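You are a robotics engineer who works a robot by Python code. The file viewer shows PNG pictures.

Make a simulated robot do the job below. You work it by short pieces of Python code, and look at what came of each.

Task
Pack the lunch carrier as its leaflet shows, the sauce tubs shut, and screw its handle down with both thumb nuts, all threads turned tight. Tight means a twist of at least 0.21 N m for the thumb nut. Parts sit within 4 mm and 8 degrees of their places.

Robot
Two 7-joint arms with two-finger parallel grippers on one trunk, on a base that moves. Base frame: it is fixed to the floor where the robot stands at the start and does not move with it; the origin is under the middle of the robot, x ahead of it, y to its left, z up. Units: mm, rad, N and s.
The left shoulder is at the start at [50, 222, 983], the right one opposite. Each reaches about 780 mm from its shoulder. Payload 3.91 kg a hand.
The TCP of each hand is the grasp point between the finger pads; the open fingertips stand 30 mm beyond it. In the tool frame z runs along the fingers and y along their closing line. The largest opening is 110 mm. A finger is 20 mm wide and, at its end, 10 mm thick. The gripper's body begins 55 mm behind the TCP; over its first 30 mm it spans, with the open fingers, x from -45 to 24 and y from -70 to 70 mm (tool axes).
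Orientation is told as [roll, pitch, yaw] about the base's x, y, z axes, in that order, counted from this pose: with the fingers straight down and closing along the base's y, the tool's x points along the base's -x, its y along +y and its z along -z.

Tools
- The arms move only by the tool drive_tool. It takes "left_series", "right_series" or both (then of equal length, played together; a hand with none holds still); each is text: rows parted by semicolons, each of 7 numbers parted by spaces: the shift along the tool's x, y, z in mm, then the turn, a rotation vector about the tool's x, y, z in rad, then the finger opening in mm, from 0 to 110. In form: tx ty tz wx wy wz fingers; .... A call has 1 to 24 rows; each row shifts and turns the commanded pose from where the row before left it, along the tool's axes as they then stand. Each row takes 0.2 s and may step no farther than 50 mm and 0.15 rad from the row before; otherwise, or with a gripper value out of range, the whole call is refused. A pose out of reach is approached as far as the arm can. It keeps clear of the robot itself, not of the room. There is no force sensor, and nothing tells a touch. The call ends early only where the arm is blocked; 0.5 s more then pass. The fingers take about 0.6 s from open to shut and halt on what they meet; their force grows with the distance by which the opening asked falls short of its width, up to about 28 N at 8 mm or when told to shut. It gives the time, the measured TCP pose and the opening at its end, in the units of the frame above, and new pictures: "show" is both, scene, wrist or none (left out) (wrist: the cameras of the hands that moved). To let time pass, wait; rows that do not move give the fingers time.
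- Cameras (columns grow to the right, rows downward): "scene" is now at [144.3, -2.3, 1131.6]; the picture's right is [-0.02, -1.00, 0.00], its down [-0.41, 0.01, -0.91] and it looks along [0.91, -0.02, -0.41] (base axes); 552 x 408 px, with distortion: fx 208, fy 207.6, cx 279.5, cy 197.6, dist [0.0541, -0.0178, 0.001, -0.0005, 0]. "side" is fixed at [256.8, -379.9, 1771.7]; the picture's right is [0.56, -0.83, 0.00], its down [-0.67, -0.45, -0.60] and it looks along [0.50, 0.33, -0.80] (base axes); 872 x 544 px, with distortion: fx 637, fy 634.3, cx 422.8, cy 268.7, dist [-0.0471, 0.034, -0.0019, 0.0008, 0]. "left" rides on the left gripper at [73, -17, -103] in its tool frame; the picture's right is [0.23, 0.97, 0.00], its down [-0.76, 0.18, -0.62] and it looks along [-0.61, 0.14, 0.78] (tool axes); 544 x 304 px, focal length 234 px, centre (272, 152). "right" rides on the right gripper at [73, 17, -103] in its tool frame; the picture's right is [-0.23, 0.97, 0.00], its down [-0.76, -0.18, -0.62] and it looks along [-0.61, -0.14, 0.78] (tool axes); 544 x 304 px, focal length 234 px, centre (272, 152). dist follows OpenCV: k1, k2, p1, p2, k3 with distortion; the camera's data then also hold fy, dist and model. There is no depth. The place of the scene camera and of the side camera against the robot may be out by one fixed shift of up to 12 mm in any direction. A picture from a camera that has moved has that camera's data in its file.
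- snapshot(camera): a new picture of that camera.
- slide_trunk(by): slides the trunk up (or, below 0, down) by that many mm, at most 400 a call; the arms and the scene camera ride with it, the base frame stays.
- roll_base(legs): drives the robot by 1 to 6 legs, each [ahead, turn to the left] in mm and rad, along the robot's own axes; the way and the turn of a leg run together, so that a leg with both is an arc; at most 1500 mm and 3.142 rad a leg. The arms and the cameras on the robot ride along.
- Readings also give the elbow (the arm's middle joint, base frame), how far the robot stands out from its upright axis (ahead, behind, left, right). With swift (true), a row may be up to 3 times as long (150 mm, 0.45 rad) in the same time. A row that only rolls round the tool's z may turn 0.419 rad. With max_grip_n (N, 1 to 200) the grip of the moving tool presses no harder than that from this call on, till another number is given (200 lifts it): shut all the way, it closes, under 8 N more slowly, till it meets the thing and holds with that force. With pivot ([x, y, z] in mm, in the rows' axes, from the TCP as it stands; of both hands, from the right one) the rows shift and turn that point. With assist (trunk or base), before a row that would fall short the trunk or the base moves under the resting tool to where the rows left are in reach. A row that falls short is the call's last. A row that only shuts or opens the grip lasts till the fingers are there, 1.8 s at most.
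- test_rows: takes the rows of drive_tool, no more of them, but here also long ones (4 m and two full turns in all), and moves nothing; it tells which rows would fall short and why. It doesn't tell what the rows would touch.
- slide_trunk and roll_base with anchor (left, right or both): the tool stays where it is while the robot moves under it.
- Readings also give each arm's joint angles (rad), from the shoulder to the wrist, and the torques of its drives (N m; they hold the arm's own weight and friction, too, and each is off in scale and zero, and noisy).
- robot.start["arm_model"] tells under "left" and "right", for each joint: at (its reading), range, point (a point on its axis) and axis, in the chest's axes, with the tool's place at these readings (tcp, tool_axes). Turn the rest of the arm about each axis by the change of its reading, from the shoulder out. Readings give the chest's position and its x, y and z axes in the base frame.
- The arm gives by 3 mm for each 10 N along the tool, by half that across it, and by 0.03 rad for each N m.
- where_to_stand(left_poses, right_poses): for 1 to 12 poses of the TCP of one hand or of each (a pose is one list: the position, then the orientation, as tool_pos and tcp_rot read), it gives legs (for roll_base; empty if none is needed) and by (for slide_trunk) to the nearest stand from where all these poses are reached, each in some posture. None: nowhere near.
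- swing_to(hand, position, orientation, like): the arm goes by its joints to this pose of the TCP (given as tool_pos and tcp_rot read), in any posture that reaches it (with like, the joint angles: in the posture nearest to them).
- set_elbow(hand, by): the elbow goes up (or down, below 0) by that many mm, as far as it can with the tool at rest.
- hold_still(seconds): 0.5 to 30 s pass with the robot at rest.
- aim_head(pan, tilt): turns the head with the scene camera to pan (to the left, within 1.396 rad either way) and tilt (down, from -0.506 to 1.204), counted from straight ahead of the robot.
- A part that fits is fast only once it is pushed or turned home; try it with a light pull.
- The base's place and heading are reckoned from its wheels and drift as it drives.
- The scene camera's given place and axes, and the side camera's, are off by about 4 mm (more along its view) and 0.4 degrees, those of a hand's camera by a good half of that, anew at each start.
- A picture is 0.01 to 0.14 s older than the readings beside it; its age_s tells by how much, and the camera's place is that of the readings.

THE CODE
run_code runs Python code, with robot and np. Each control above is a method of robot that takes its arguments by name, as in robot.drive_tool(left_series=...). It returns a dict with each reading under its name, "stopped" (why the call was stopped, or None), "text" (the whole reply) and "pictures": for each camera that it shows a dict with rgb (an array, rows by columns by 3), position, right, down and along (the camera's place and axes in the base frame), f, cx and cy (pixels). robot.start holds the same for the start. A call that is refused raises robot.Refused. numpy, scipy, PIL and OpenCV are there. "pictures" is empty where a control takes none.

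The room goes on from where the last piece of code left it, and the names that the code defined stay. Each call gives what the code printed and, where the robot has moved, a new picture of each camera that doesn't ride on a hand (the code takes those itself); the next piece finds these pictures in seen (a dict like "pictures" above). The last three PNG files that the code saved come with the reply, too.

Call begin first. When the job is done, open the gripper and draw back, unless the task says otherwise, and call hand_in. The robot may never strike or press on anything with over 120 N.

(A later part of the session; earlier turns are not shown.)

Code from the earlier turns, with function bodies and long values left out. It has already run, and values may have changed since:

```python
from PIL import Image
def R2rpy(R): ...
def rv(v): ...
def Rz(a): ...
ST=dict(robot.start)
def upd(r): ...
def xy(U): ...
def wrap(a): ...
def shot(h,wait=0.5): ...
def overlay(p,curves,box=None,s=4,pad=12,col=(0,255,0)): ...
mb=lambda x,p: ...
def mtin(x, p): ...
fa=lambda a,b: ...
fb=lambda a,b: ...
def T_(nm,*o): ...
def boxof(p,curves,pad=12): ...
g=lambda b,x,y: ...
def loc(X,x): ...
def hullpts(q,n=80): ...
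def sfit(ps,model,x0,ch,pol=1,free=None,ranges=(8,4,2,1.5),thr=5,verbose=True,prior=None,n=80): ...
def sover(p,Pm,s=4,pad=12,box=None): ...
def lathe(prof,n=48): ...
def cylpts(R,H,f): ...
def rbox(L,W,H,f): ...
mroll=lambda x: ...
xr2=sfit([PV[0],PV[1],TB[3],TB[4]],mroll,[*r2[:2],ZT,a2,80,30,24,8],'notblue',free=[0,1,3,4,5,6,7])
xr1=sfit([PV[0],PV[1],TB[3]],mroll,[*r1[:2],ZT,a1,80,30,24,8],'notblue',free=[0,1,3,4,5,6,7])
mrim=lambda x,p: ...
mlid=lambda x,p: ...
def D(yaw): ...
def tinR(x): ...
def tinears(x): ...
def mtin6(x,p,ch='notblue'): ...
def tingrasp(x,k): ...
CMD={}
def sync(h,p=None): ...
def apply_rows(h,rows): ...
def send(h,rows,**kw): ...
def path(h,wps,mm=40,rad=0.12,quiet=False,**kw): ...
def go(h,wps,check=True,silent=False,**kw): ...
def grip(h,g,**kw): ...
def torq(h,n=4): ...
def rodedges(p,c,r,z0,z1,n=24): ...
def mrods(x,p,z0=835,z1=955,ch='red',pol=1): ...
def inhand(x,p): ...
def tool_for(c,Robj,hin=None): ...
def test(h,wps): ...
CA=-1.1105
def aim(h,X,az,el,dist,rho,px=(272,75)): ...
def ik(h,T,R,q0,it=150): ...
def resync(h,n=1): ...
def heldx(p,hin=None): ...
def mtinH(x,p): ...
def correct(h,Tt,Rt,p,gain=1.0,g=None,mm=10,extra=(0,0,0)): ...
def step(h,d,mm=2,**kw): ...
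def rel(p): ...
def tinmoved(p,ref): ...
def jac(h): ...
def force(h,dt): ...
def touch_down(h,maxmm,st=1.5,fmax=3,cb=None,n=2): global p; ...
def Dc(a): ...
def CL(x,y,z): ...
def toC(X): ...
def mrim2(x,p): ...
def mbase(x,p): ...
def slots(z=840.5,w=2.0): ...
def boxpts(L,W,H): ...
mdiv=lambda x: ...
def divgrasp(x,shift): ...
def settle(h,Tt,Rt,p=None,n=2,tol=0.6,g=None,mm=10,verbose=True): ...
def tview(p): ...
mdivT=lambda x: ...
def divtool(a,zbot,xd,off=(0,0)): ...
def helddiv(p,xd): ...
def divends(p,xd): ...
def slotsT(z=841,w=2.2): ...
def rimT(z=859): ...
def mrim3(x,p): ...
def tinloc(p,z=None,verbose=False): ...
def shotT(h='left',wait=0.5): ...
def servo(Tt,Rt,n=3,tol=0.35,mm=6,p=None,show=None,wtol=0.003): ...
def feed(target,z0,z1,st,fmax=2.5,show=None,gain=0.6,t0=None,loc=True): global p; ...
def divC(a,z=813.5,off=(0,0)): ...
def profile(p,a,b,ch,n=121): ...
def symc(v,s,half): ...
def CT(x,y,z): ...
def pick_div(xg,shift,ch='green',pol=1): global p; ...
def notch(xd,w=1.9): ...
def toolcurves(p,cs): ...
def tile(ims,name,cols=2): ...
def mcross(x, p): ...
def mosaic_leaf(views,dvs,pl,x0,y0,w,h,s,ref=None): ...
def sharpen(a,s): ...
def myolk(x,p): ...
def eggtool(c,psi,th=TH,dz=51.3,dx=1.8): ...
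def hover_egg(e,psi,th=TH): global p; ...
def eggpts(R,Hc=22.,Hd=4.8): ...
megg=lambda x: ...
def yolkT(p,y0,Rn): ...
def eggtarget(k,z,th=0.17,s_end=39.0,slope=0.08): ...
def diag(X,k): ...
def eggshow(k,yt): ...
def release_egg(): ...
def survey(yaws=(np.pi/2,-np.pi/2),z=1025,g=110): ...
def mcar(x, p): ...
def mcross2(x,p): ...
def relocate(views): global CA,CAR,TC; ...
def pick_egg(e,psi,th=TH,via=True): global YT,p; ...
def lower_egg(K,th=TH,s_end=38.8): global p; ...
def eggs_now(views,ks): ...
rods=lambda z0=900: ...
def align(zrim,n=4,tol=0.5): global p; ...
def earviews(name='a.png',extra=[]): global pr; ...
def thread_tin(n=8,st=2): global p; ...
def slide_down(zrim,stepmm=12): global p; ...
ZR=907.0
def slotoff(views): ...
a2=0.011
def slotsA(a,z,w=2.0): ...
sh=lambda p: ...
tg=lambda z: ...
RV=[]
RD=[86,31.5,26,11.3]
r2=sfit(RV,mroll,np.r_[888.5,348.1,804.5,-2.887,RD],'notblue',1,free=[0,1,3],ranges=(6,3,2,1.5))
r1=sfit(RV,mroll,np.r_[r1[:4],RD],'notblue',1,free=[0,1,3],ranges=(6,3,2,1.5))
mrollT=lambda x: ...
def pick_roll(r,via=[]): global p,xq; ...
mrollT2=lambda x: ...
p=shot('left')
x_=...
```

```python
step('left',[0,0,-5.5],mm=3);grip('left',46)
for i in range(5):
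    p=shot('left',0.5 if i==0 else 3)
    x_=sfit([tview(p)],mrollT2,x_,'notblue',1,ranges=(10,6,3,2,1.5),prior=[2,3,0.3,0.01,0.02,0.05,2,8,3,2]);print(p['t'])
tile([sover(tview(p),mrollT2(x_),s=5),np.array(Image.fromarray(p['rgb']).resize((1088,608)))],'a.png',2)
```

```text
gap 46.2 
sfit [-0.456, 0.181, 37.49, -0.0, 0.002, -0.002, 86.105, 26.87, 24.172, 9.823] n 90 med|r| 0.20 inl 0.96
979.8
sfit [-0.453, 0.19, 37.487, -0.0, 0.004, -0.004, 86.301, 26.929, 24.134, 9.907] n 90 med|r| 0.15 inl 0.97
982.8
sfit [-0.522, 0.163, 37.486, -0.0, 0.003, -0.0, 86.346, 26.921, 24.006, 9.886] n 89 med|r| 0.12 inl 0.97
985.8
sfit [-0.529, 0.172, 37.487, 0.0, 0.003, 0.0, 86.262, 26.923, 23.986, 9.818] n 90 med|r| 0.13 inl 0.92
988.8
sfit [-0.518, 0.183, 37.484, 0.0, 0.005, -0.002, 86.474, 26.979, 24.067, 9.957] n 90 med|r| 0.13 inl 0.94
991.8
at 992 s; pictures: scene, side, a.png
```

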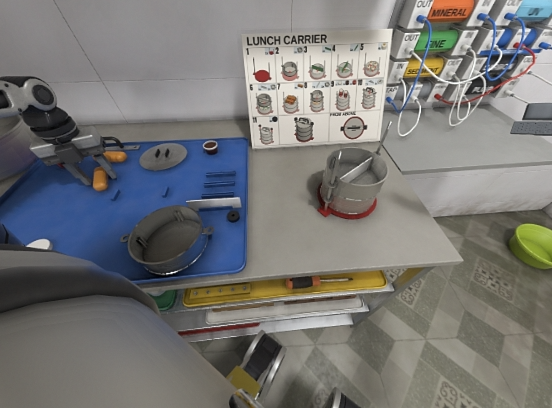

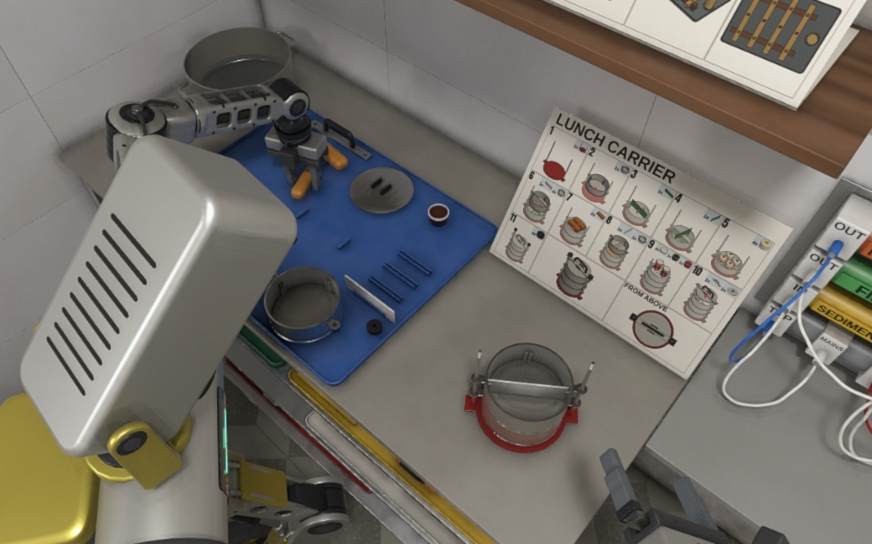

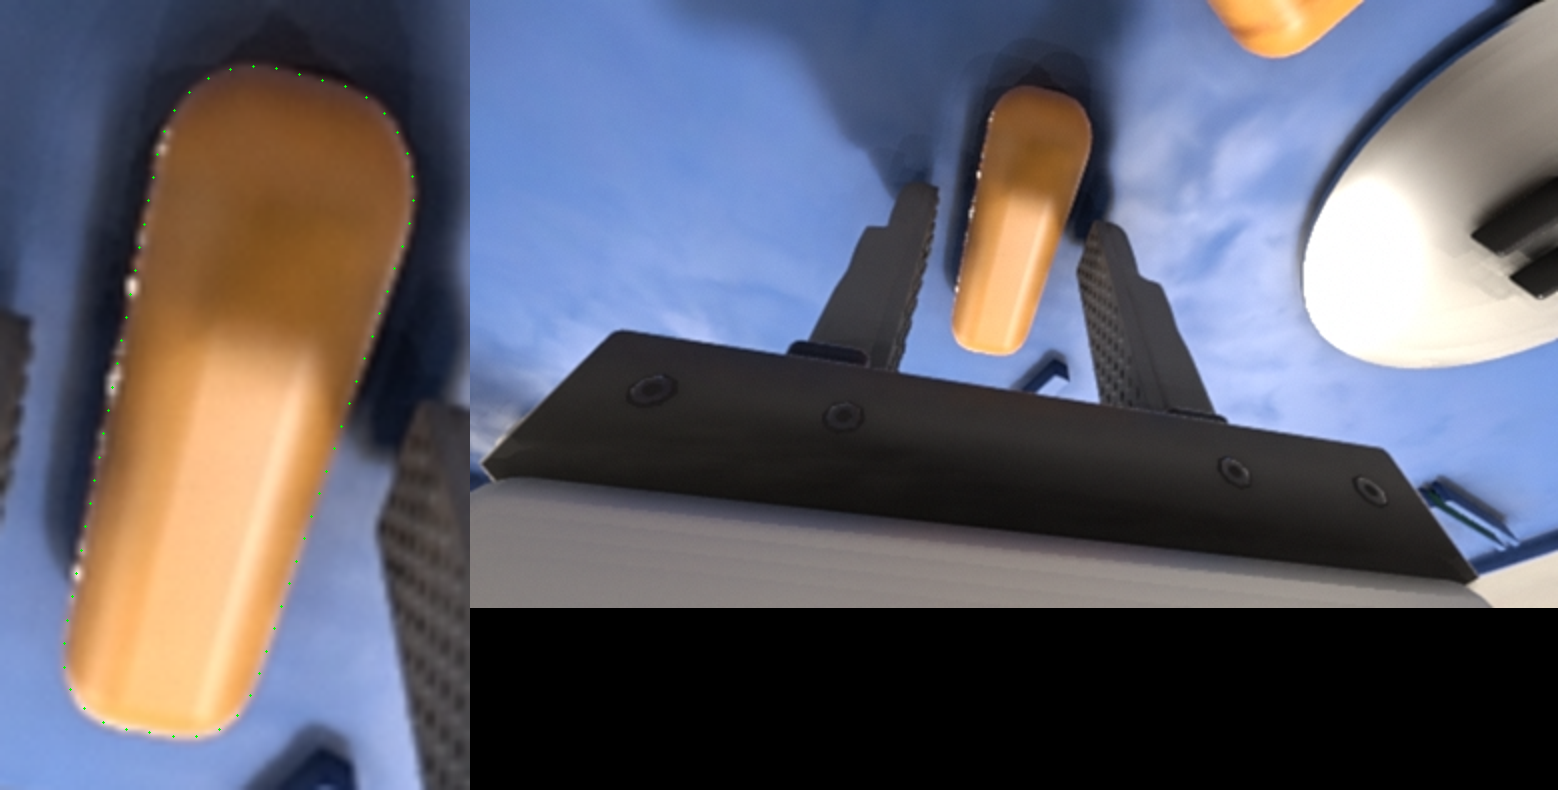

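```python
go('left',[(CMD['left'][0],None,31)],check=False,silent=True)
grip('left',23.5,max_grip_n=3)
for i in range(3): upd(robot.hold_still(seconds=1));print(ST['left_finger_gap'])
step('left',[0,0,10],mm=3)
for i in range(2):
    p=shot('left',1);x_=sfit([tview(p)],mrollT2,x_,'notblue',1,ranges=(4,3,2,1.5),prior=[2,1,2,0.01,0.03,0.05,0.3,8,0.3,2]);print(ST['left_finger_gap'])
tile([sover(tview(p),mrollT2(x_),s=5)],'a.png',2)
```

```text
gap 26.1 
25.5
25.5
25.5
sfit [-0.536, 0.014, 37.593, 0.0, 0.003, -0.002, 86.472, 25.415, 24.069, 9.775] n 61 med|r| 0.10 inl 1.00
25.5
sfit [-0.598, 0.001, 37.654, 0.0, 0.002, -0.001, 86.468, 25.569, 24.071, 9.827] n 61 med|r| 0.10 inl 1.00
25.5
at 1000 s; pictures: scene, side, a.png
```

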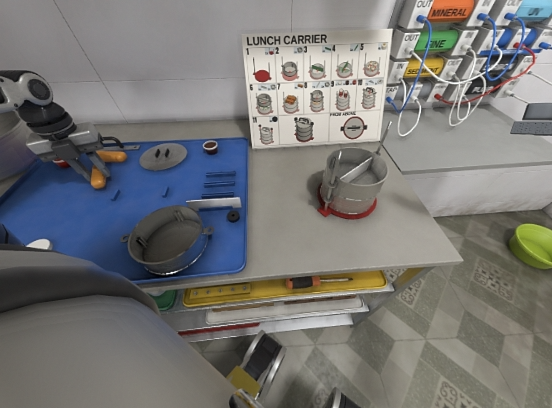

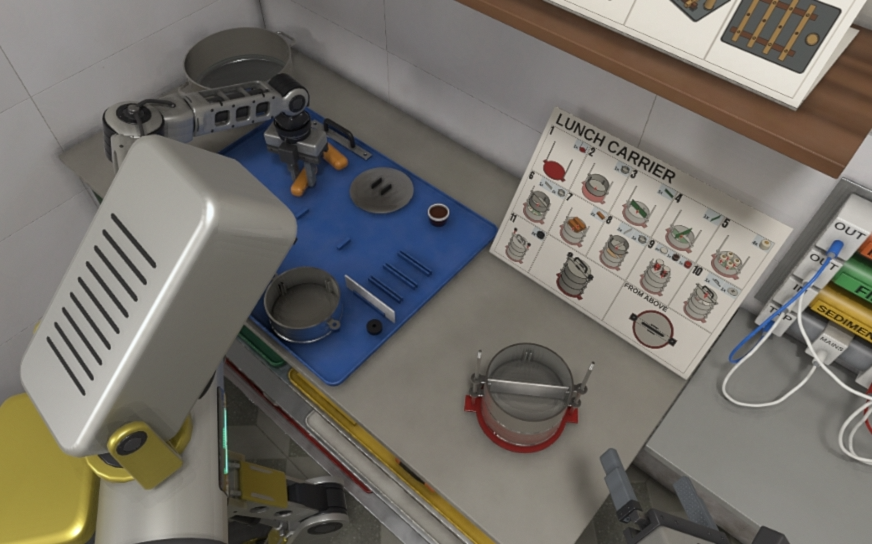

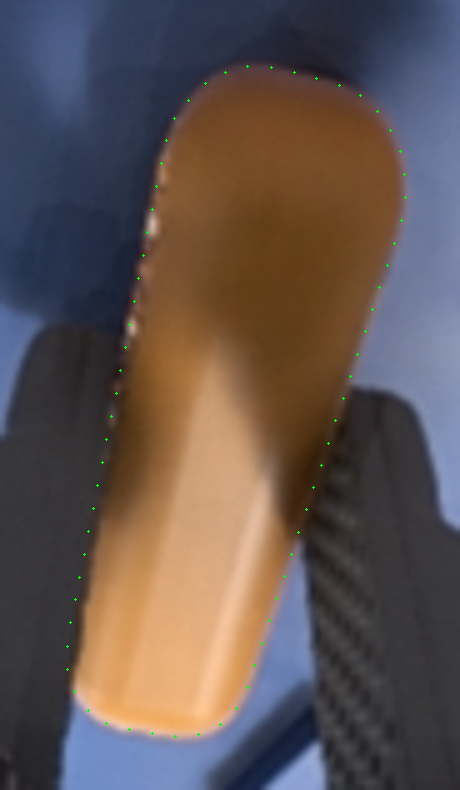

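```python
def CA2(x,y,z): return CT(*(Rz(a2)@[x,y,0])[:2],z)
def toA(X): c=toC(X);return Rz(-a2)@c
def rolltool(Y,z): R=Dc(a2);return CA2(0,Y,z)-R@[x_[0],0,x_[2]],R
def rollshow(p):
    return np.r_[toA(p['T']+p['R']@[x_[0],0,x_[2]]),1000*wrap(R2rpy(p['R'])[2]-CA-a2)]
def refit_roll(p):
    return sfit([tview(p)],mrollT2,x_,'notblue',1,ranges=(4,3,2,1.5),free=[0,2,4],prior=[2,1,2,0.01,0.05,0.05,0.3,8,0.3,2])
def carry_roll(Y):
    global p,x_
    Tt,Rt=rolltool(Y,1005)
    go('left',[(np.r_[CMD['left'][0][:2],980],None,None,15),(xy([800,10,1050]),D(-1.7),None,18),(Tt,Rt,None,18)],rad=0.07)
    resync('left');Tt,Rt=rolltool(Y,ZR+8);go('left',[(Tt,Rt,None,12)]);p=shotT();x_=refit_roll(p)
    p=servo(*rolltool(Y,ZR+8),n=2,p=p,show=rollshow)
carry_roll(25.9)
tile([overlay(p,rimT(ZR)+[divC(a2,861.5)],box=(100,0,430,220),s=4),sover(tview(p),mrollT2(x_),s=5)],'a.png',2)
```

```text
l xyz [ 729.9 -256.6 1044. ] err [1.  0.4 1.3] [ 5. -2. -9.] gap 25.5 q [ 1.74  0.41 -1.46  1.26  1.67 -1.79  0.54] elb [ 719.  119. 1169.] 
l xyz [ 729.5 -257.9  952.1] err [ 0.6 -0.9 -0.6] [-0. -1.  6.] gap 25.5 q [ 1.57  0.45 -1.5   1.34  1.56 -1.64  0.58] elb [ 723.  129. 1121.] 
sfit [-0.799, 0.001, 38.072, 0.0, 0.008, -0.001, 86.468, 25.569, 24.071, 9.827] n 54 med|r| 0.15 inl 0.93
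  lacks [-1.05 -1.2   1.29] [ 2.8 -2.6 -4. ] d [-0.55 -0.32 -0.19] [  1.11  26.95 913.71   4.03]
  lacks [-0.39 -0.29  0.07] [ 0.6  1.  -5.9] d [-0.11  0.13 -0.23] [  0.43  26.21 914.93   5.94]
  lacks [0.09 0.1  0.27] [2.8 0.2 3. ] d [ 0.66 -0.7   0.21] [  0.01  25.76 914.73  -2.96]
at 1015 s; pictures: scene, side, a.png
```

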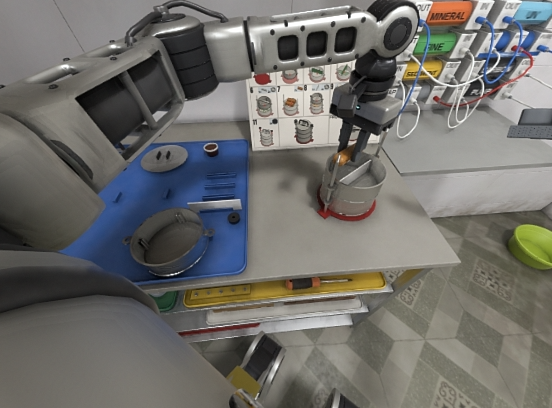

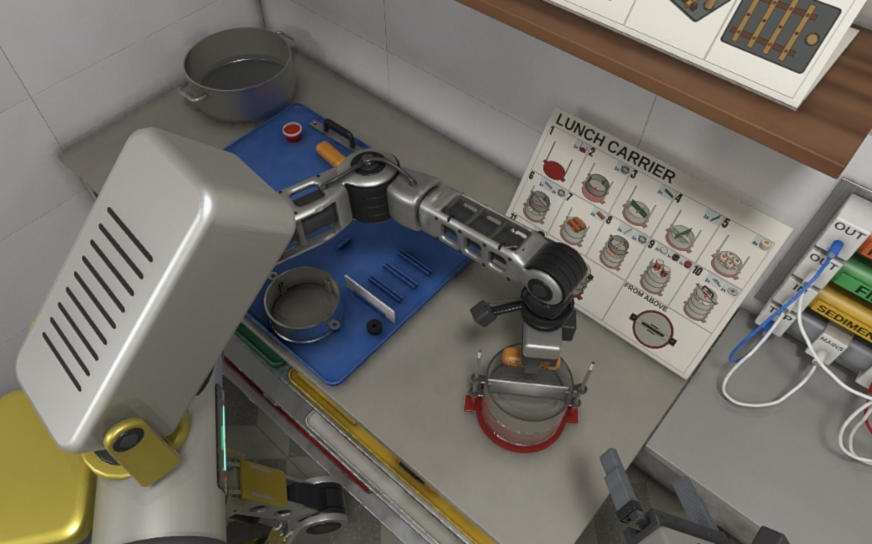

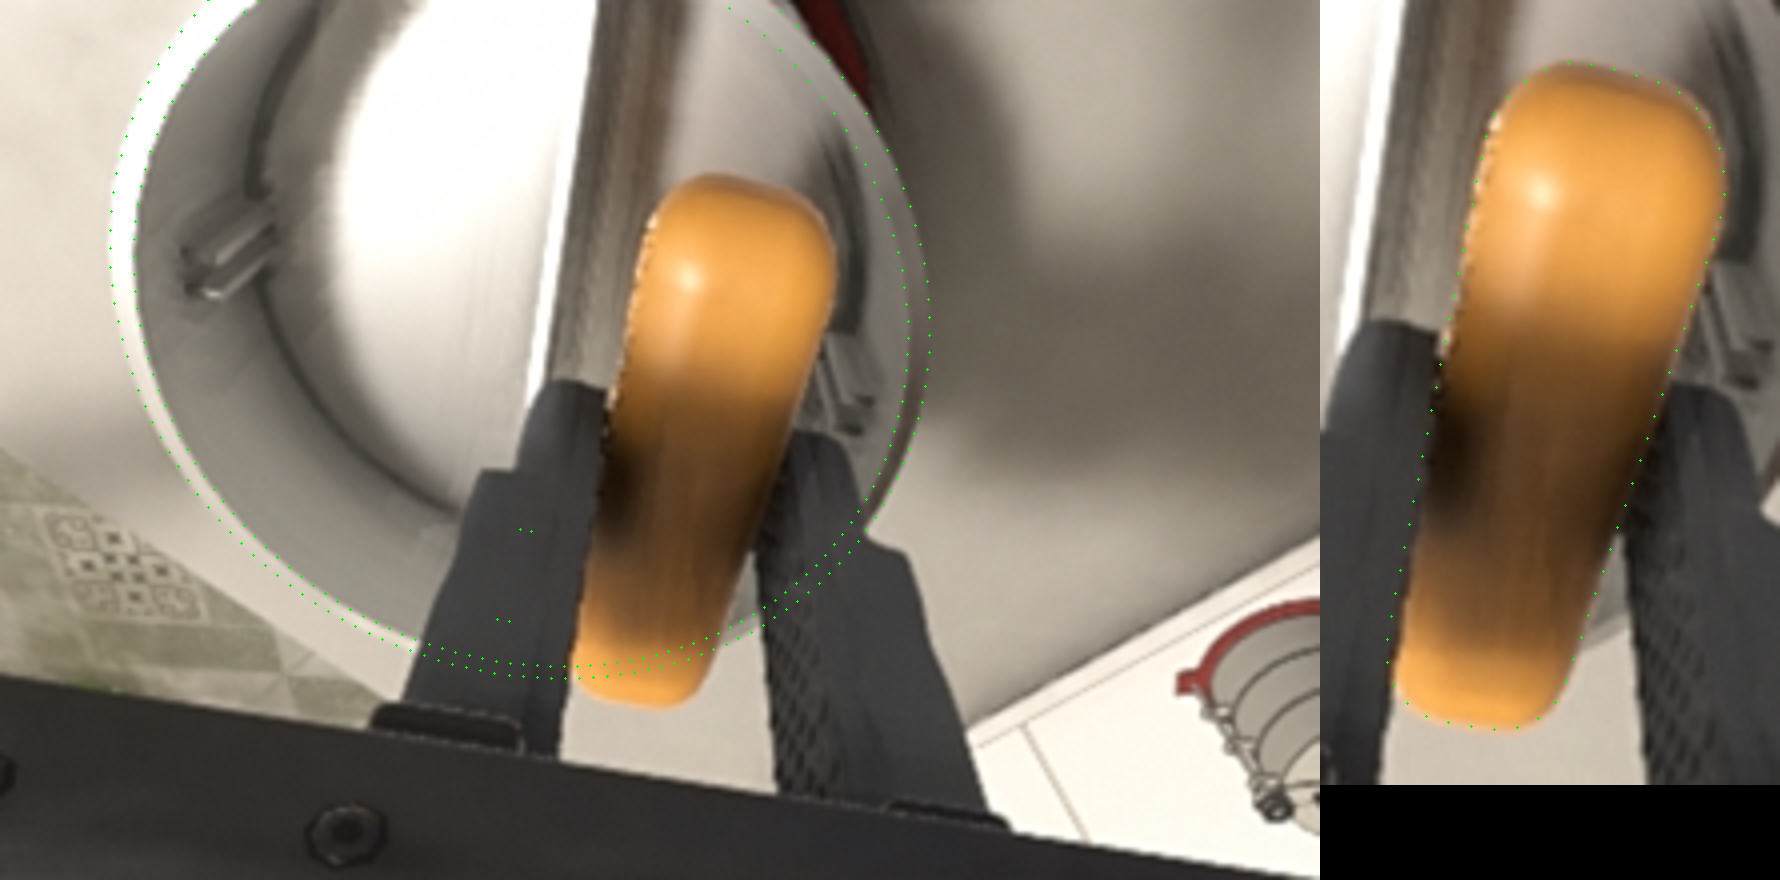

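```python
def lower_roll(Y):
    global p,x_
    tg=lambda z:rolltool(Y,z);t0=torq('left',3)
    ok=feed(tg,ZR+8,ZR-28,4,show=rollshow,t0=t0,gain=0.6,fmax=1.2)
    if ok:
        x_=refit_roll(p);t0=torq('left',2);ok=feed(tg,ZR-28,ZR-43,5,show=rollshow,t0=t0,gain=0.5,fmax=1.2)
    if ok: t0=torq('left',3);feed(tg,ZR-43,ZR-46.2,1.07,show=rollshow,t0=t0,gain=0.3,fmax=0.8)
    print(refit_roll(p)[:5],ST['left_finger_gap'])
    tile([overlay(p,rimT(ZR)+[divC(a2,861.5)],box=(60,0,430,220),s=4)],'a.png',2)
lower_roll(25.9)
```

```text
z 911.0 F [-0.   0.  -0.3] [  0.1  25.7 911.5  -3.6]
z 907.0 F [ 0.1 -0.1 -0.1] [  0.3  25.8 907.7  -3.4]
z 903.0 F [ 0.2  0.3 -0.1] [ -0.2  25.3 904.   -3. ]
z 899.0 F [ 0.2 -0.2 -0.2] [ -0.1  25.4 900.2   4.8]
z 895.0 F [ 0.3  0.1 -0.3] [  0.6  26.1 896.4   5.1]
z 891.0 F [ 0.1  0.2 -0.3] [ -0.   25.3 892.7  -1.6]
z 887.0 F [ 0.1  0.  -0.2] [  0.1  26.2 888.6  -3.1]
z 883.0 F [ 0.3  0.4 -0.2] [  0.   25.7 884.3  -5.5]
z 879.0 F [ 0.4  0.2 -0.3] [  0.1  25.7 881.1   5.2]
sfit [-1.878, 0.001, 37.598, 0.0, 0.065, -0.001, 86.468, 25.569, 24.071, 9.827] n 53 med|r| 0.28 inl 0.79
z 874.0 F [-0.1  0.   0.1] [  0.5  26.1 875.7   4.4]
z 869.0 F [ 0.1 -0.1 -0.2] [ -0.1  26.  870.9  -2.9]
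z 864.0 F [ 0.2 -0.   0. ] [ -0.1  26.1 866.1  -2.7]
z 862.9 F [ 0.2  0.2 -0.3] [  0.1  26.1 864.9  -4.7]
z 861.9 F [-0.1  0.1 -0.1] [ -0.5  25.8 863.8   2. ]
z 860.8 F [-0.  -0.1 -0.1] [ -0.5  25.8 862.7   2.6]
sfit [-1.899, 0.001, 38.117, 0.0, 0.055, -0.001, 86.468, 25.569, 24.071, 9.827] n 52 med|r| 0.23 inl 0.73
[-1.9   0.   38.12  0.    0.06] 25.5
at 1046 s; pictures: scene, side, a.png
```

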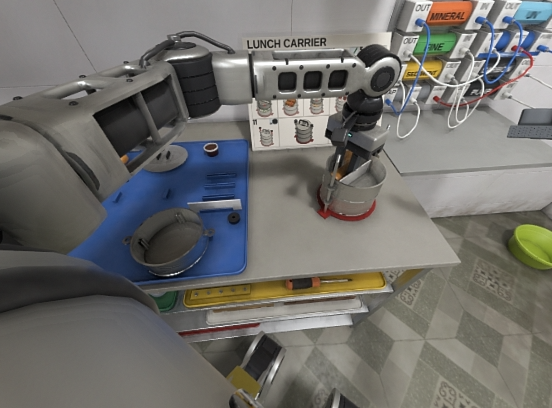

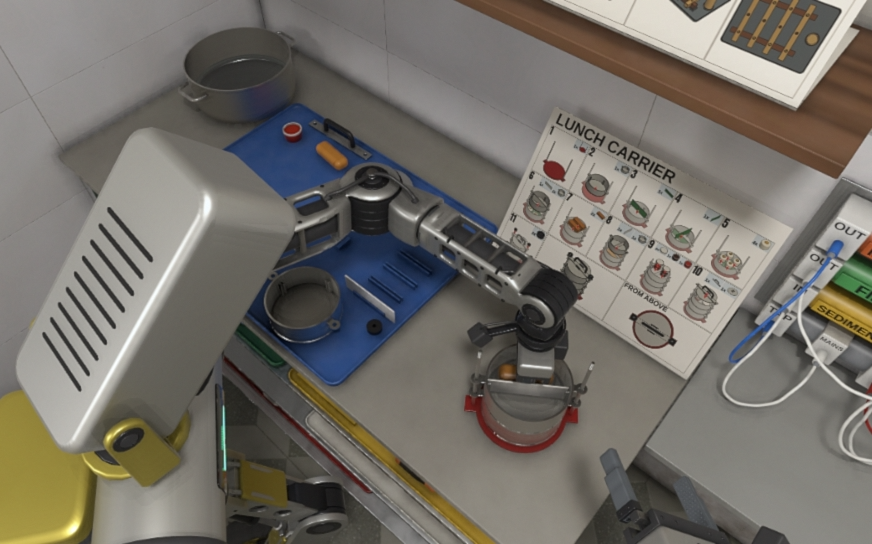

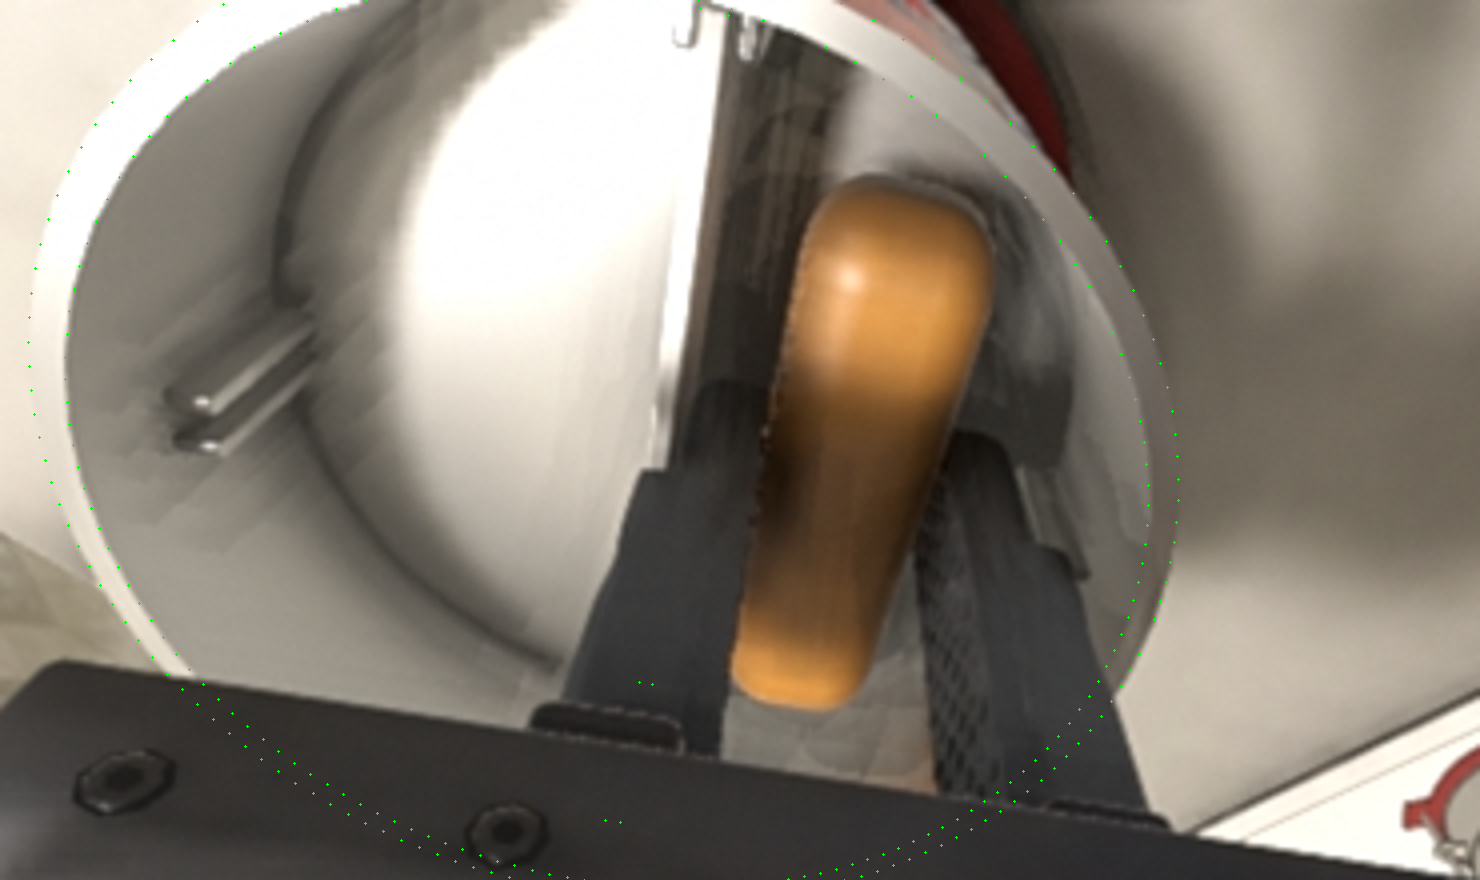

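```python
x_[:6]=[-0.65,0,37.7,0,0,0]
p=servo(*rolltool(25.9,862.6),n=2,p=p,show=rollshow,tol=0.5,wtol=0.008)
t0=torq('left',3);feed(lambda z:rolltool(25.9,z),862.6,859.6,0.75,show=rollshow,t0=t0,gain=0.3,fmax=0.7)
def release_roll(g):
    t0=torq('left',2);grip('left',g);print('F',force('left',torq('left',2)-t0))
    for k in(6,10,16): step('left',[0,0,k],mm=4);print('F',force('left',torq('left',1)-t0).round(1))
    go('left',[(np.r_[CMD['left'][0][:2],960],None,None,15),(np.r_[CMD['left'][0][:2],1030],None,70,25)],silent=True)
release_roll(28.7)
def rolls_now(views,lst):
    out=[]
    for Y,W in lst:
        r=[]
        for q in views:
            d=tinloc(q);x=sfit([q],mroll,np.r_[CA2(0,Y,861.3)+d,CA+a2,86,W,25,10.5*W/29],'notblue',1,free=[0,1,3,5],ranges=(5,3,2,1.5),verbose=False);out.append(sover(q,mroll(x),s=5))
            r.append(np.r_[toA(x[:3]-d)[:2],np.degrees(wrap(x[3]-CA-a2)),x[5]])
        print('roll',np.round(r,1).tolist())
    return out
SVW=survey((0,),z=1020);ims=rolls_now(SVW,[(25.9,27)]);tile(ims+[overlay(SVW[0],[],box=(130,0,420,200),s=3)],'a.png',2)
```

```text
lacks [1.56 0.24 0.03] [-5.3  1.4 -2.5] d [-0.45 -0.37 -0.51] [ -1.72  25.82 862.57   2.55]
  lacks [0.34 0.02 0.24] [ 4.5 -0.3 -1.8] d [-0.   -0.71 -0.66] [ -0.19  25.8  862.36   1.76]
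z 861.9 F [0.  0.1 0. ] [ -0.2  25.9 862.4   1.9]
z 861.1 F [-0.2  0.1  0.5] [ -0.2  25.8 861.2   2.5]
z 860.4 F [ 0.3 -0.   3. ] [ -0.2  25.6 860.9   1.8]
gap 28.6 
F [-0.4   0.44 -2.75]
F [-0.6  0.3 -2.5]
F [-0.3  0.6 -2.9]
F [-0.2  0.7 -2.5]
roll [[2.2, 25.0, 0.2, 27.4]]
at 1062 s; pictures: scene, side, a.png
```

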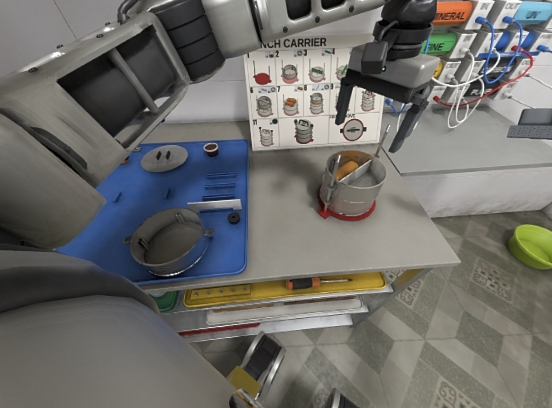

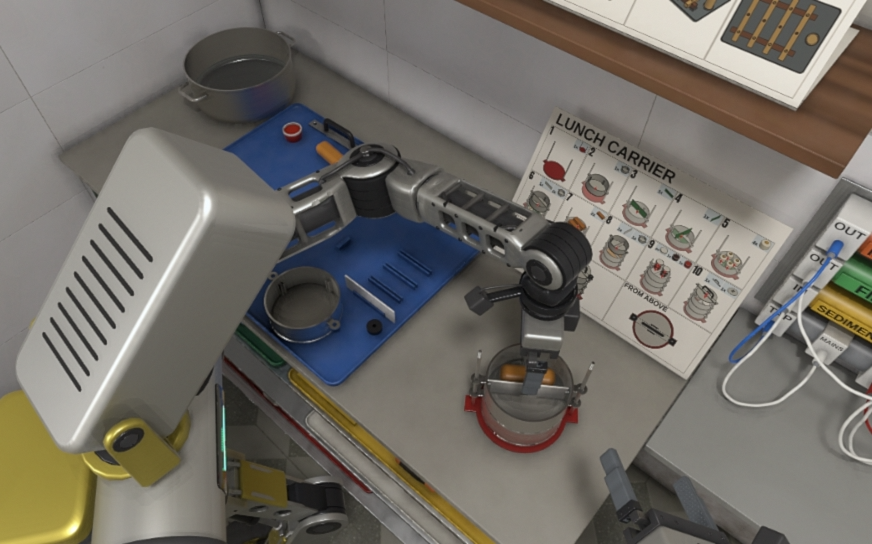

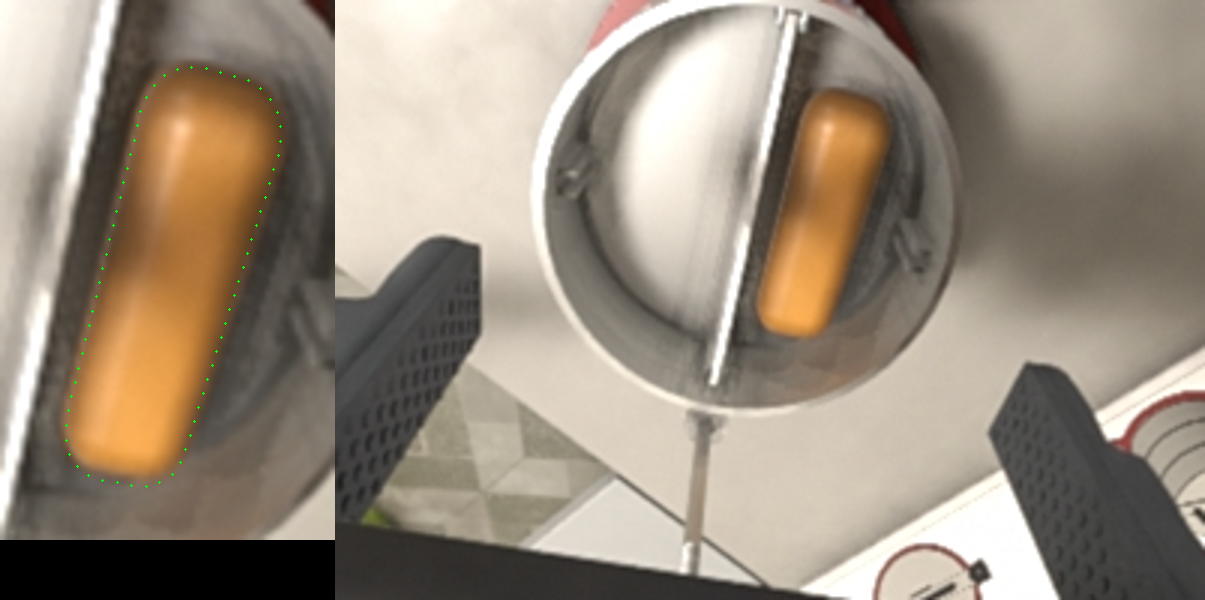

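```python
def pick_roll(r,via=[]):
    global p,x_
    R=D(r[3]);go('left',via+[(np.r_[r[:2],930],R,44),(np.r_[r[:2],880],R,44,20)])
    p=shot('left');r=sfit([p],mroll,r,'notblue',1,free=[0,1,3],ranges=(5,3,2,1.5));pa=p;ra=r
    p=settle('left',np.r_[r[:2],841.5],D(r[3]),p,n=1)
    for i in range(3):
        r=sfit([p],mroll,r,'notblue',1,free=[0,1,3],ranges=(3,2,1.5),prior=[1.5,1.5,1,0.02,1,1,1,1]);l=p['R'].T@(r[:3]-p['T']);print('in tool',l)
        if abs(l[0])<0.6 and abs(l[1])<0.8 or i==2: break
        correct('left',np.r_[r[:2],841.5],D(r[3]),p,gain=0.8);p=shot('left')
    x0=sfit([tview(p)],mrollT2,[l[0],l[1],l[2],0,0,0,86,31.5,24.1,11],'notblue',1,ranges=(4,3,2,1.5),prior=[2,3,0.3,0.01,0.02,0.05,2,8,3,2])
    grip('left',35,max_grip_n=3);grip('left',x0[7]-3.3,max_grip_n=3)
    for i in range(2): upd(robot.hold_still(seconds=1));print(ST['left_finger_gap'])
    step('left',[0,0,12],mm=3);p=shot('left')
    x_=sfit([tview(p)],mrollT2,np.r_[x0[0],0,x0[2:7],ST['left_finger_gap'],x0[8:]],'notblue',1,ranges=(4,3,2,1.5),prior=[2,1,2,0.01,0.03,0.05,0.3,8,0.3,2])
    tile([sover(pa,mroll(ra),s=5),sover(tview(p),mrollT2(x_),s=5)],'a.png',2)
pick_roll(r1,[(xy([800,20,1050]),D(-1.5),44)])
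```

```text
l xyz [982.8 356.7 879.9] err [-2.3  1.6 -0.1] [-2.  3.  2.] gap 43.0 q [ 1.25  1.47 -1.42  0.65  1.68 -1.45 -1.88] elb [ 648.  411. 1105.] 
sfit [985.544, 354.514, 804.5, -1.821, 86.0, 31.5, 26.0, 11.3] n 80 med|r| 0.12 inl 0.99
settled, lacks [-0.13  1.11 -0.01] [-4.4  6.   2. ]
sfit [985.448, 353.96, 804.5, -1.821, 86.0, 31.5, 26.0, 11.3] n 83 med|r| 0.25 inl 0.87
in tool [ 0.27 -0.53 37.01]
sfit [0.078, -0.432, 37.005, 0.0, 0.001, -0.006, 86.025, 31.396, 25.183, 10.606] n 90 med|r| 0.14 inl 0.90
gap 34.1 
gap 30.0 
26.9
28.2
sfit [0.037, 0.016, 37.105, 0.0, 0.002, 0.004, 86.02, 28.364, 25.185, 10.347] n 60 med|r| 0.07 inl 1.00
at 1074 s; pictures: scene, side, a.png
```

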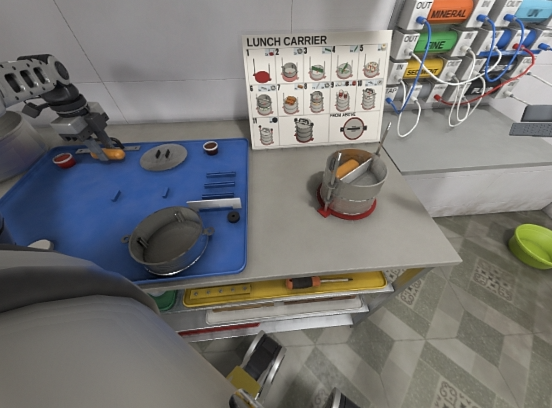

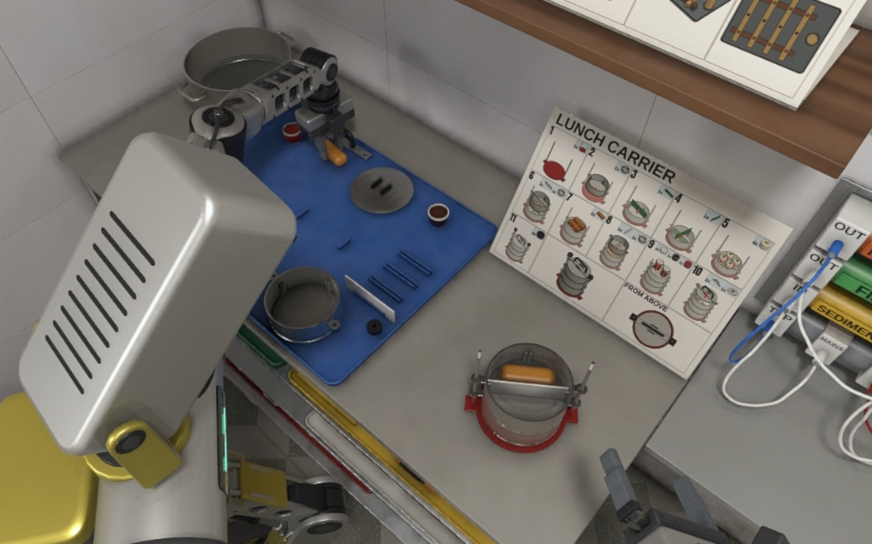

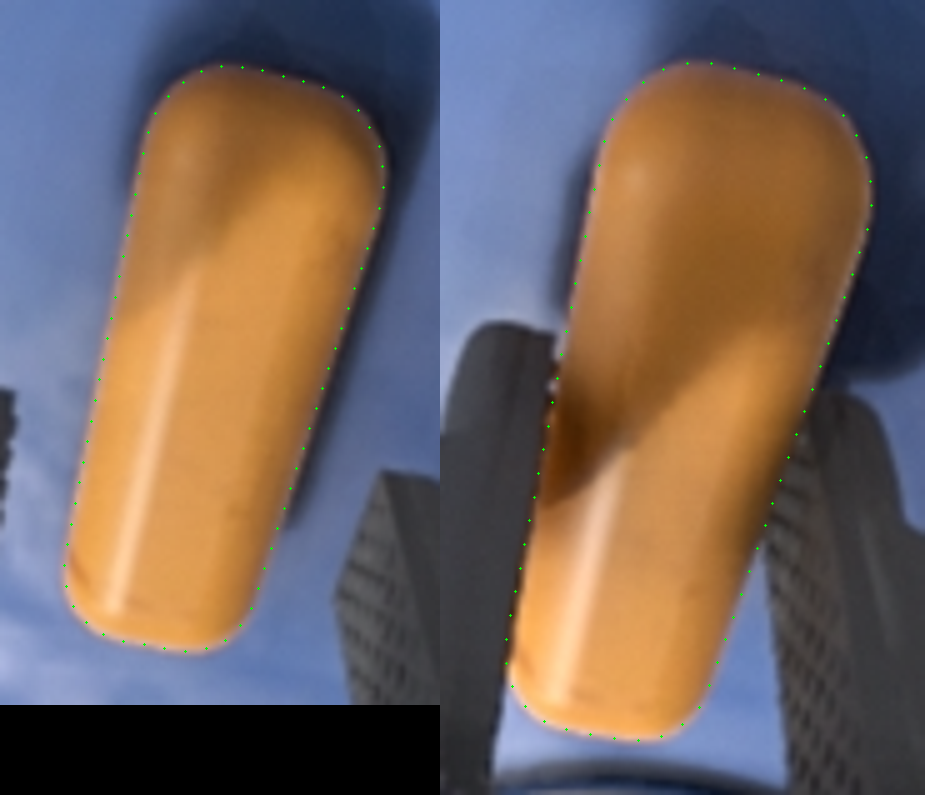

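```python
def refit_roll(p):
    y=sfit([tview(p)],mrollT2,x_,'notblue',1,ranges=(4,3,2,1.5),free=[0,2],prior=[1,1,1,0.01,0.05,0.05,0.3,8,0.3,2]);return x_
carry_roll(-27.4);lower_roll(-27.4)
```

```text
l xyz [ 681.5 -282.9 1043.6] err [-0.6 -0.4  1.5] [-1. -0.  4.] gap 28.2 q [ 1.74  0.31 -1.44  1.28  1.68 -1.79  0.68] elb [ 708.   90. 1169.] 
l xyz [ 680.8 -282.7  952.2] err [-1.3 -0.2  0.1] [-2.  1.  4.] gap 28.2 q [ 1.58  0.34 -1.5   1.36  1.56 -1.65  0.7 ] elb [ 718.  102. 1119.] 
sfit [-0.39, 0.016, 37.815, 0.0, 0.002, 0.004, 86.02, 28.364, 25.185, 10.347] n 53 med|r| 0.24 inl 0.87
  lacks [ 0.2  -0.35 -0.13] [-0.   1.2 -4.4] d [-1.15 -0.34 -0.58] [ -0.18 -27.   915.13   4.36]
  lacks [ 0.46 -0.72  0.01] [ 9.2 -2.1  3.4] d [-0.9   0.25 -0.41] [ -0.19 -26.9  914.99  -3.43]
  lacks [-0.22  0.66 -0.47] [0.1 0.2 5. ] d [-1.76 -0.28 -0.24] [  0.22 -28.05 915.47  -5.02]
z 911.0 F [-0.  -0.1  0.7] [  0.1 -27.9 911.5   0.5]
z 907.0 F [ 0.1  0.1 -0.4] [  0.5 -27.4 907.6   0.3]
z 903.0 F [-0.1 -0.1 -0.1] [  0.6 -27.4 903.8  -0.7]
z 899.0 F [ 0.2  0.  -0.2] [ -0.7 -27.3 899.7   1.8]
z 895.0 F [ 0.1  0.1 -0.1] [ -0.6 -27.3 895.6   2.6]
z 891.0 F [ 0.5 -0.1 -0.3] [  0.1 -27.5 892.2   1.7]
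z 887.0 F [ 0.4 -0.1 -0.4] [  0.1 -27.5 888.5   1. ]
z 883.0 F [ 0.2  0.4 -0. ] [  0.5 -27.3 884.1   0.8]
z 879.0 F [0.  0.5 0.2] [  0.  -28.  880.9   0.2]
sfit [-2.446, 0.016, 38.692, 0.0, 0.002, 0.004, 86.02, 28.364, 25.185, 10.347] n 51 med|r| 0.50 inl 0.53
z 874.0 F [ 0.3 -0.3 -0.1] [  0.3 -28.  875.3   1.9]
z 869.0 F [ 0.4 -0.4 -0.3] [  0.8 -26.9 870.8   0.3]
z 864.0 F [ 0.5 -0.  -0.1] [ -0.3 -27.  865.3   0.8]
z 862.9 F [ 0.  -0.1 -0.2] [ -0.1 -27.1 864.6   0.7]
z 861.9 F [0.  0.  0.2] [ -0.1 -27.1 863.4   0. ]
z 860.8 F [0.2 0.1 0.2] [ -0.4 -27.1 862.4   1.5]
sfit [-2.538, 0.016, 39.228, 0.0, 0.002, 0.004, 86.02, 28.364, 25.185, 10.347] n 46 med|r| 0.31 inl 0.74
[ 0.04  0.02 37.1   0.    0.  ] 28.2
at 1122 s; pictures: scene, side, a.png
```

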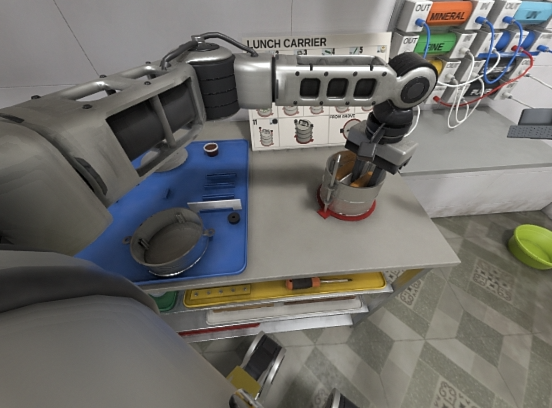

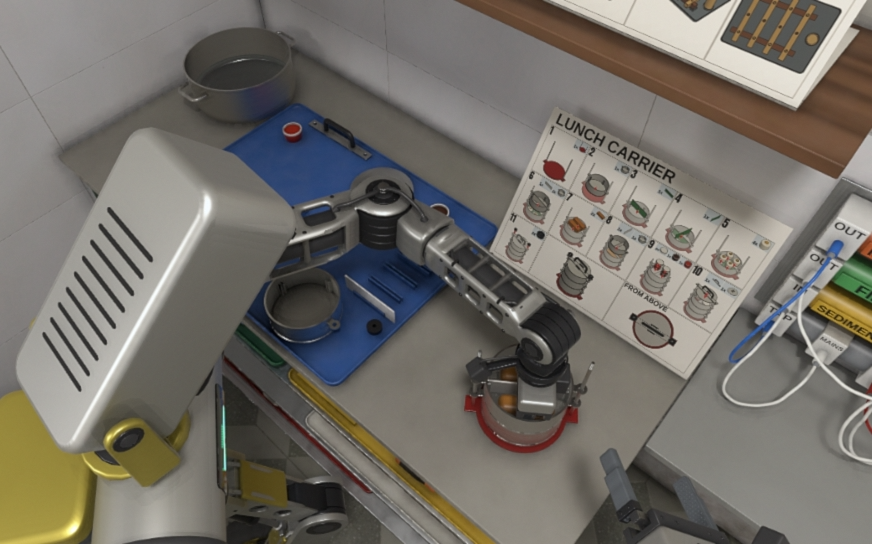

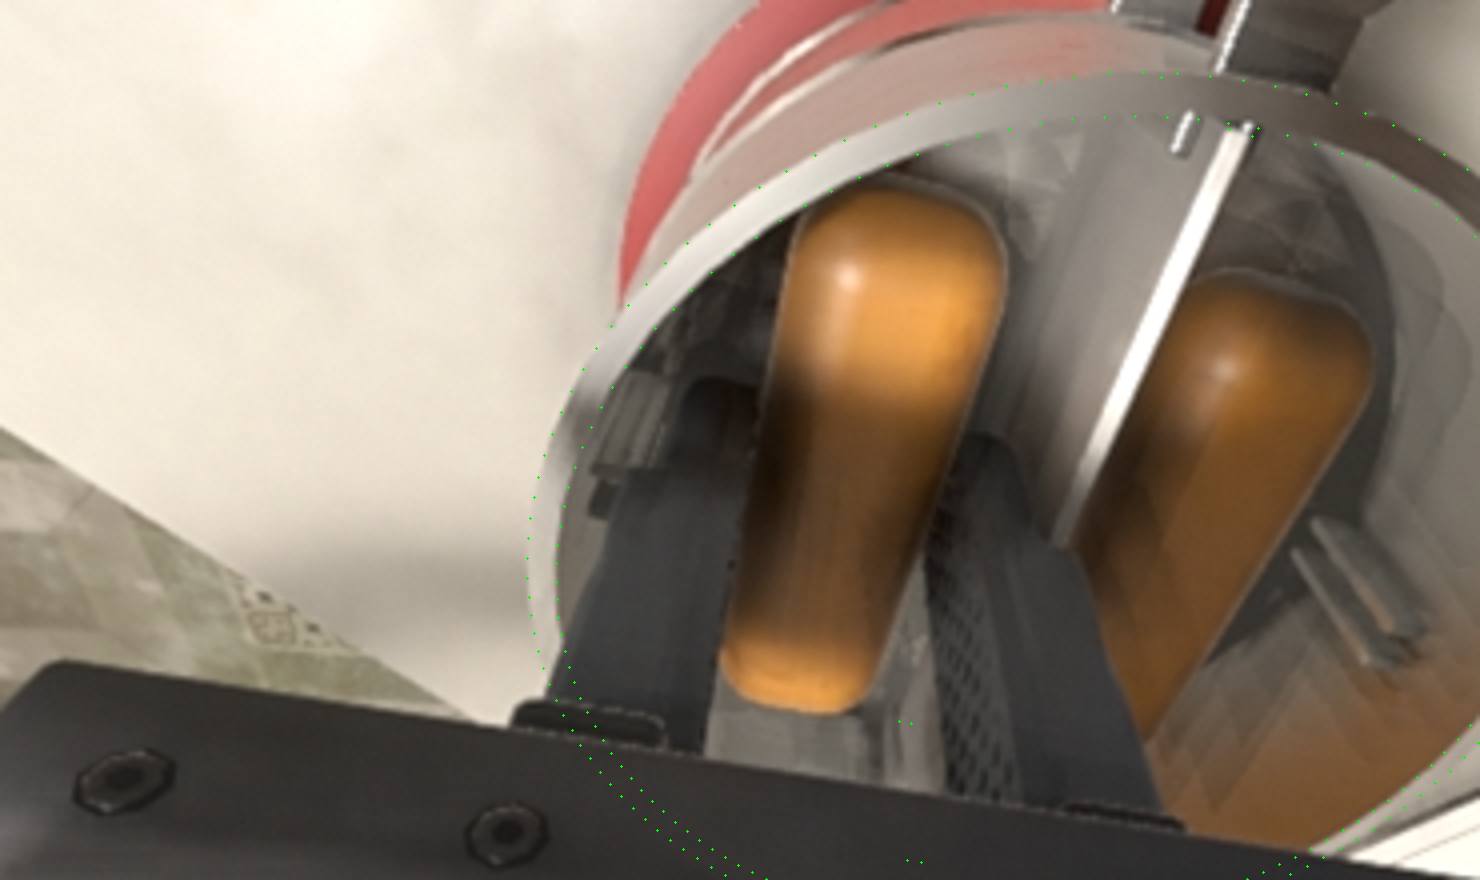

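```python
t0=torq('left',3);feed(lambda z:rolltool(-27.4,z),862.4,860.9,0.75,show=rollshow,t0=t0,gain=0.5,fmax=0.5)
release_roll(32.8)
SVW=survey((-np.pi/2,np.pi/2,0),z=1020)
def rolls_now(views,lst,ch='R'):
    out=[]
    for Y,W in lst:
        r=[]
        for q in views:
            d=tinloc(q);x=sfit([q],mroll,np.r_[CA2(0,Y,861.3)+d,CA+a2,86,W,25,10.5*W/29],'notblue',1,free=[0,1,3,4,5],ranges=(5,3,2,1.5),verbose=False);out.append(sover(q,mroll(x),s=5))
            r.append(np.r_[toA(x[:3]-d)[:2],np.degrees(wrap(x[3]-CA-a2)),x[4:6]])
        print('roll',np.round(r,1).tolist())
    return out
ims=rolls_now(SVW,[(25.9,27),(-27.2,31)]);tile(ims+[overlay(q,[],box=(160,0,390,170),s=2.8) for q in SVW],'a.png',3)
```

```text
z 861.6 F [0.4 0.2 0. ] [  0.4 -27.7 861.4   0.9]
z 860.9 F [0.1 0.4 0.6] [  0.4 -27.5 861.2  -4.6]
gap 32.6 
F [0.32 0.19 0.04]
F [ 0.1  0.3 -0.3]
F [-0.5  0.4  0.6]
F [-0.   0.4  0.1]
Traceback (most recent call last):
  File "code106", line 3, in <module>
    SVW=survey((-np.pi/2,np.pi/2,0),z=1020)
  File "code69", line 12, in survey
    R=Dc(a);go('left',[(CL(0,0,z)+12*R[:,0],R,g)],silent=True);out.append(shot('left'))
            ~~^^^^^^^^^^^^^^^^^^^^^^^^^^^^^^^^^^^^^^^^^^^^^^^^
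  File "code35", line 30, in go
    if not t.startswith('every'): raise RuntimeError('NOT MOVED: '+t)
                                  ^^^^^^^^^^^^^^^^^^^^^^^^^^^^^^^^^^^
RuntimeError: NOT MOVED: left hand would fall short: row 3, 4 (row 3: joint 7 at its end (1 is at the shoulder); short by 3.0 mm and 0.297 rad; another posture of the arm reaches the last pose; with assist the robot looks for a place from which the rows are in reach)
at 1139 s; pictures: scene, side
```

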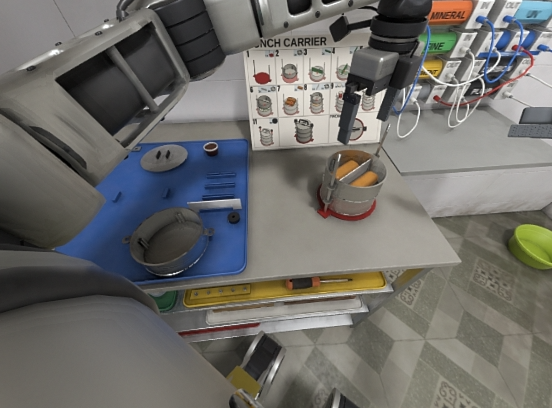

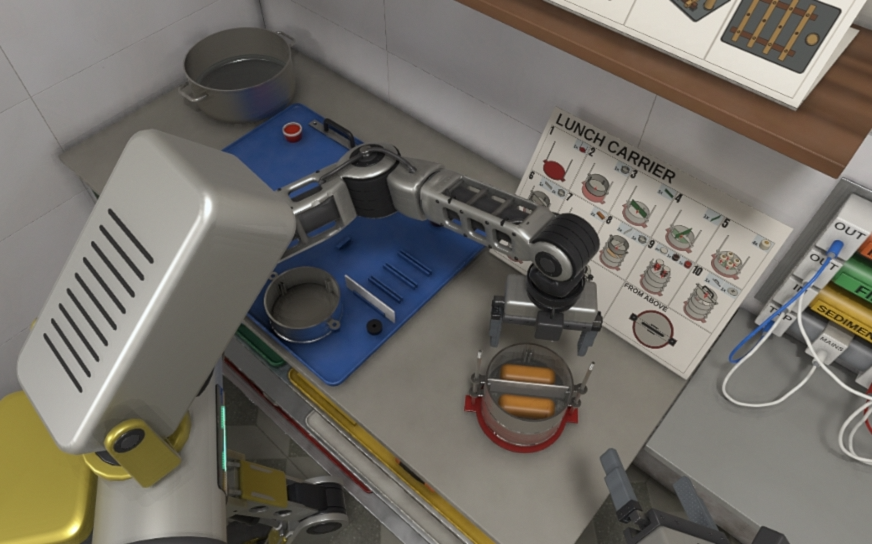

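```python
SVW=[shot('left')]+survey((0,),z=1020)
def rolls_now(views,lst,ch='R'):
    out=[]
    for Y,W in lst:
        r=[]
        for q in views:
            d=tinloc(q);x=sfit([q],mroll,np.r_[CA2(0,Y,861.3)+d,CA+a2,86,W,25,10.5*W/29],'notblue',1,free=[0,1,3,4,5],ranges=(5,3,2,1.5),verbose=False);out.append(sover(q,mroll(x),s=5))
            r.append(np.r_[toA(x[:3]-d)[:2],np.degrees(wrap(x[3]-CA-a2)),x[4:6]])
        print('roll',np.round(r,1).tolist())
    return out
ims=rolls_now(SVW,[(25.9,27),(-27.2,31)]);tile(ims+[overlay(q,[],box=(160,0,390,170),s=4) for q in SVW],'a.png',2)
```

```text
roll [[0.4, 22.3, -0.2, 84.1, 25.4], [1.1, 24.8, -0.2, 83.3, 27.5]]
roll [[-0.2, -28.5, -0.5, 84.5, 32.1], [1.0, -28.3, 0.1, 84.5, 29.3]]
at 1144 s; pictures: scene, side, a.png
```

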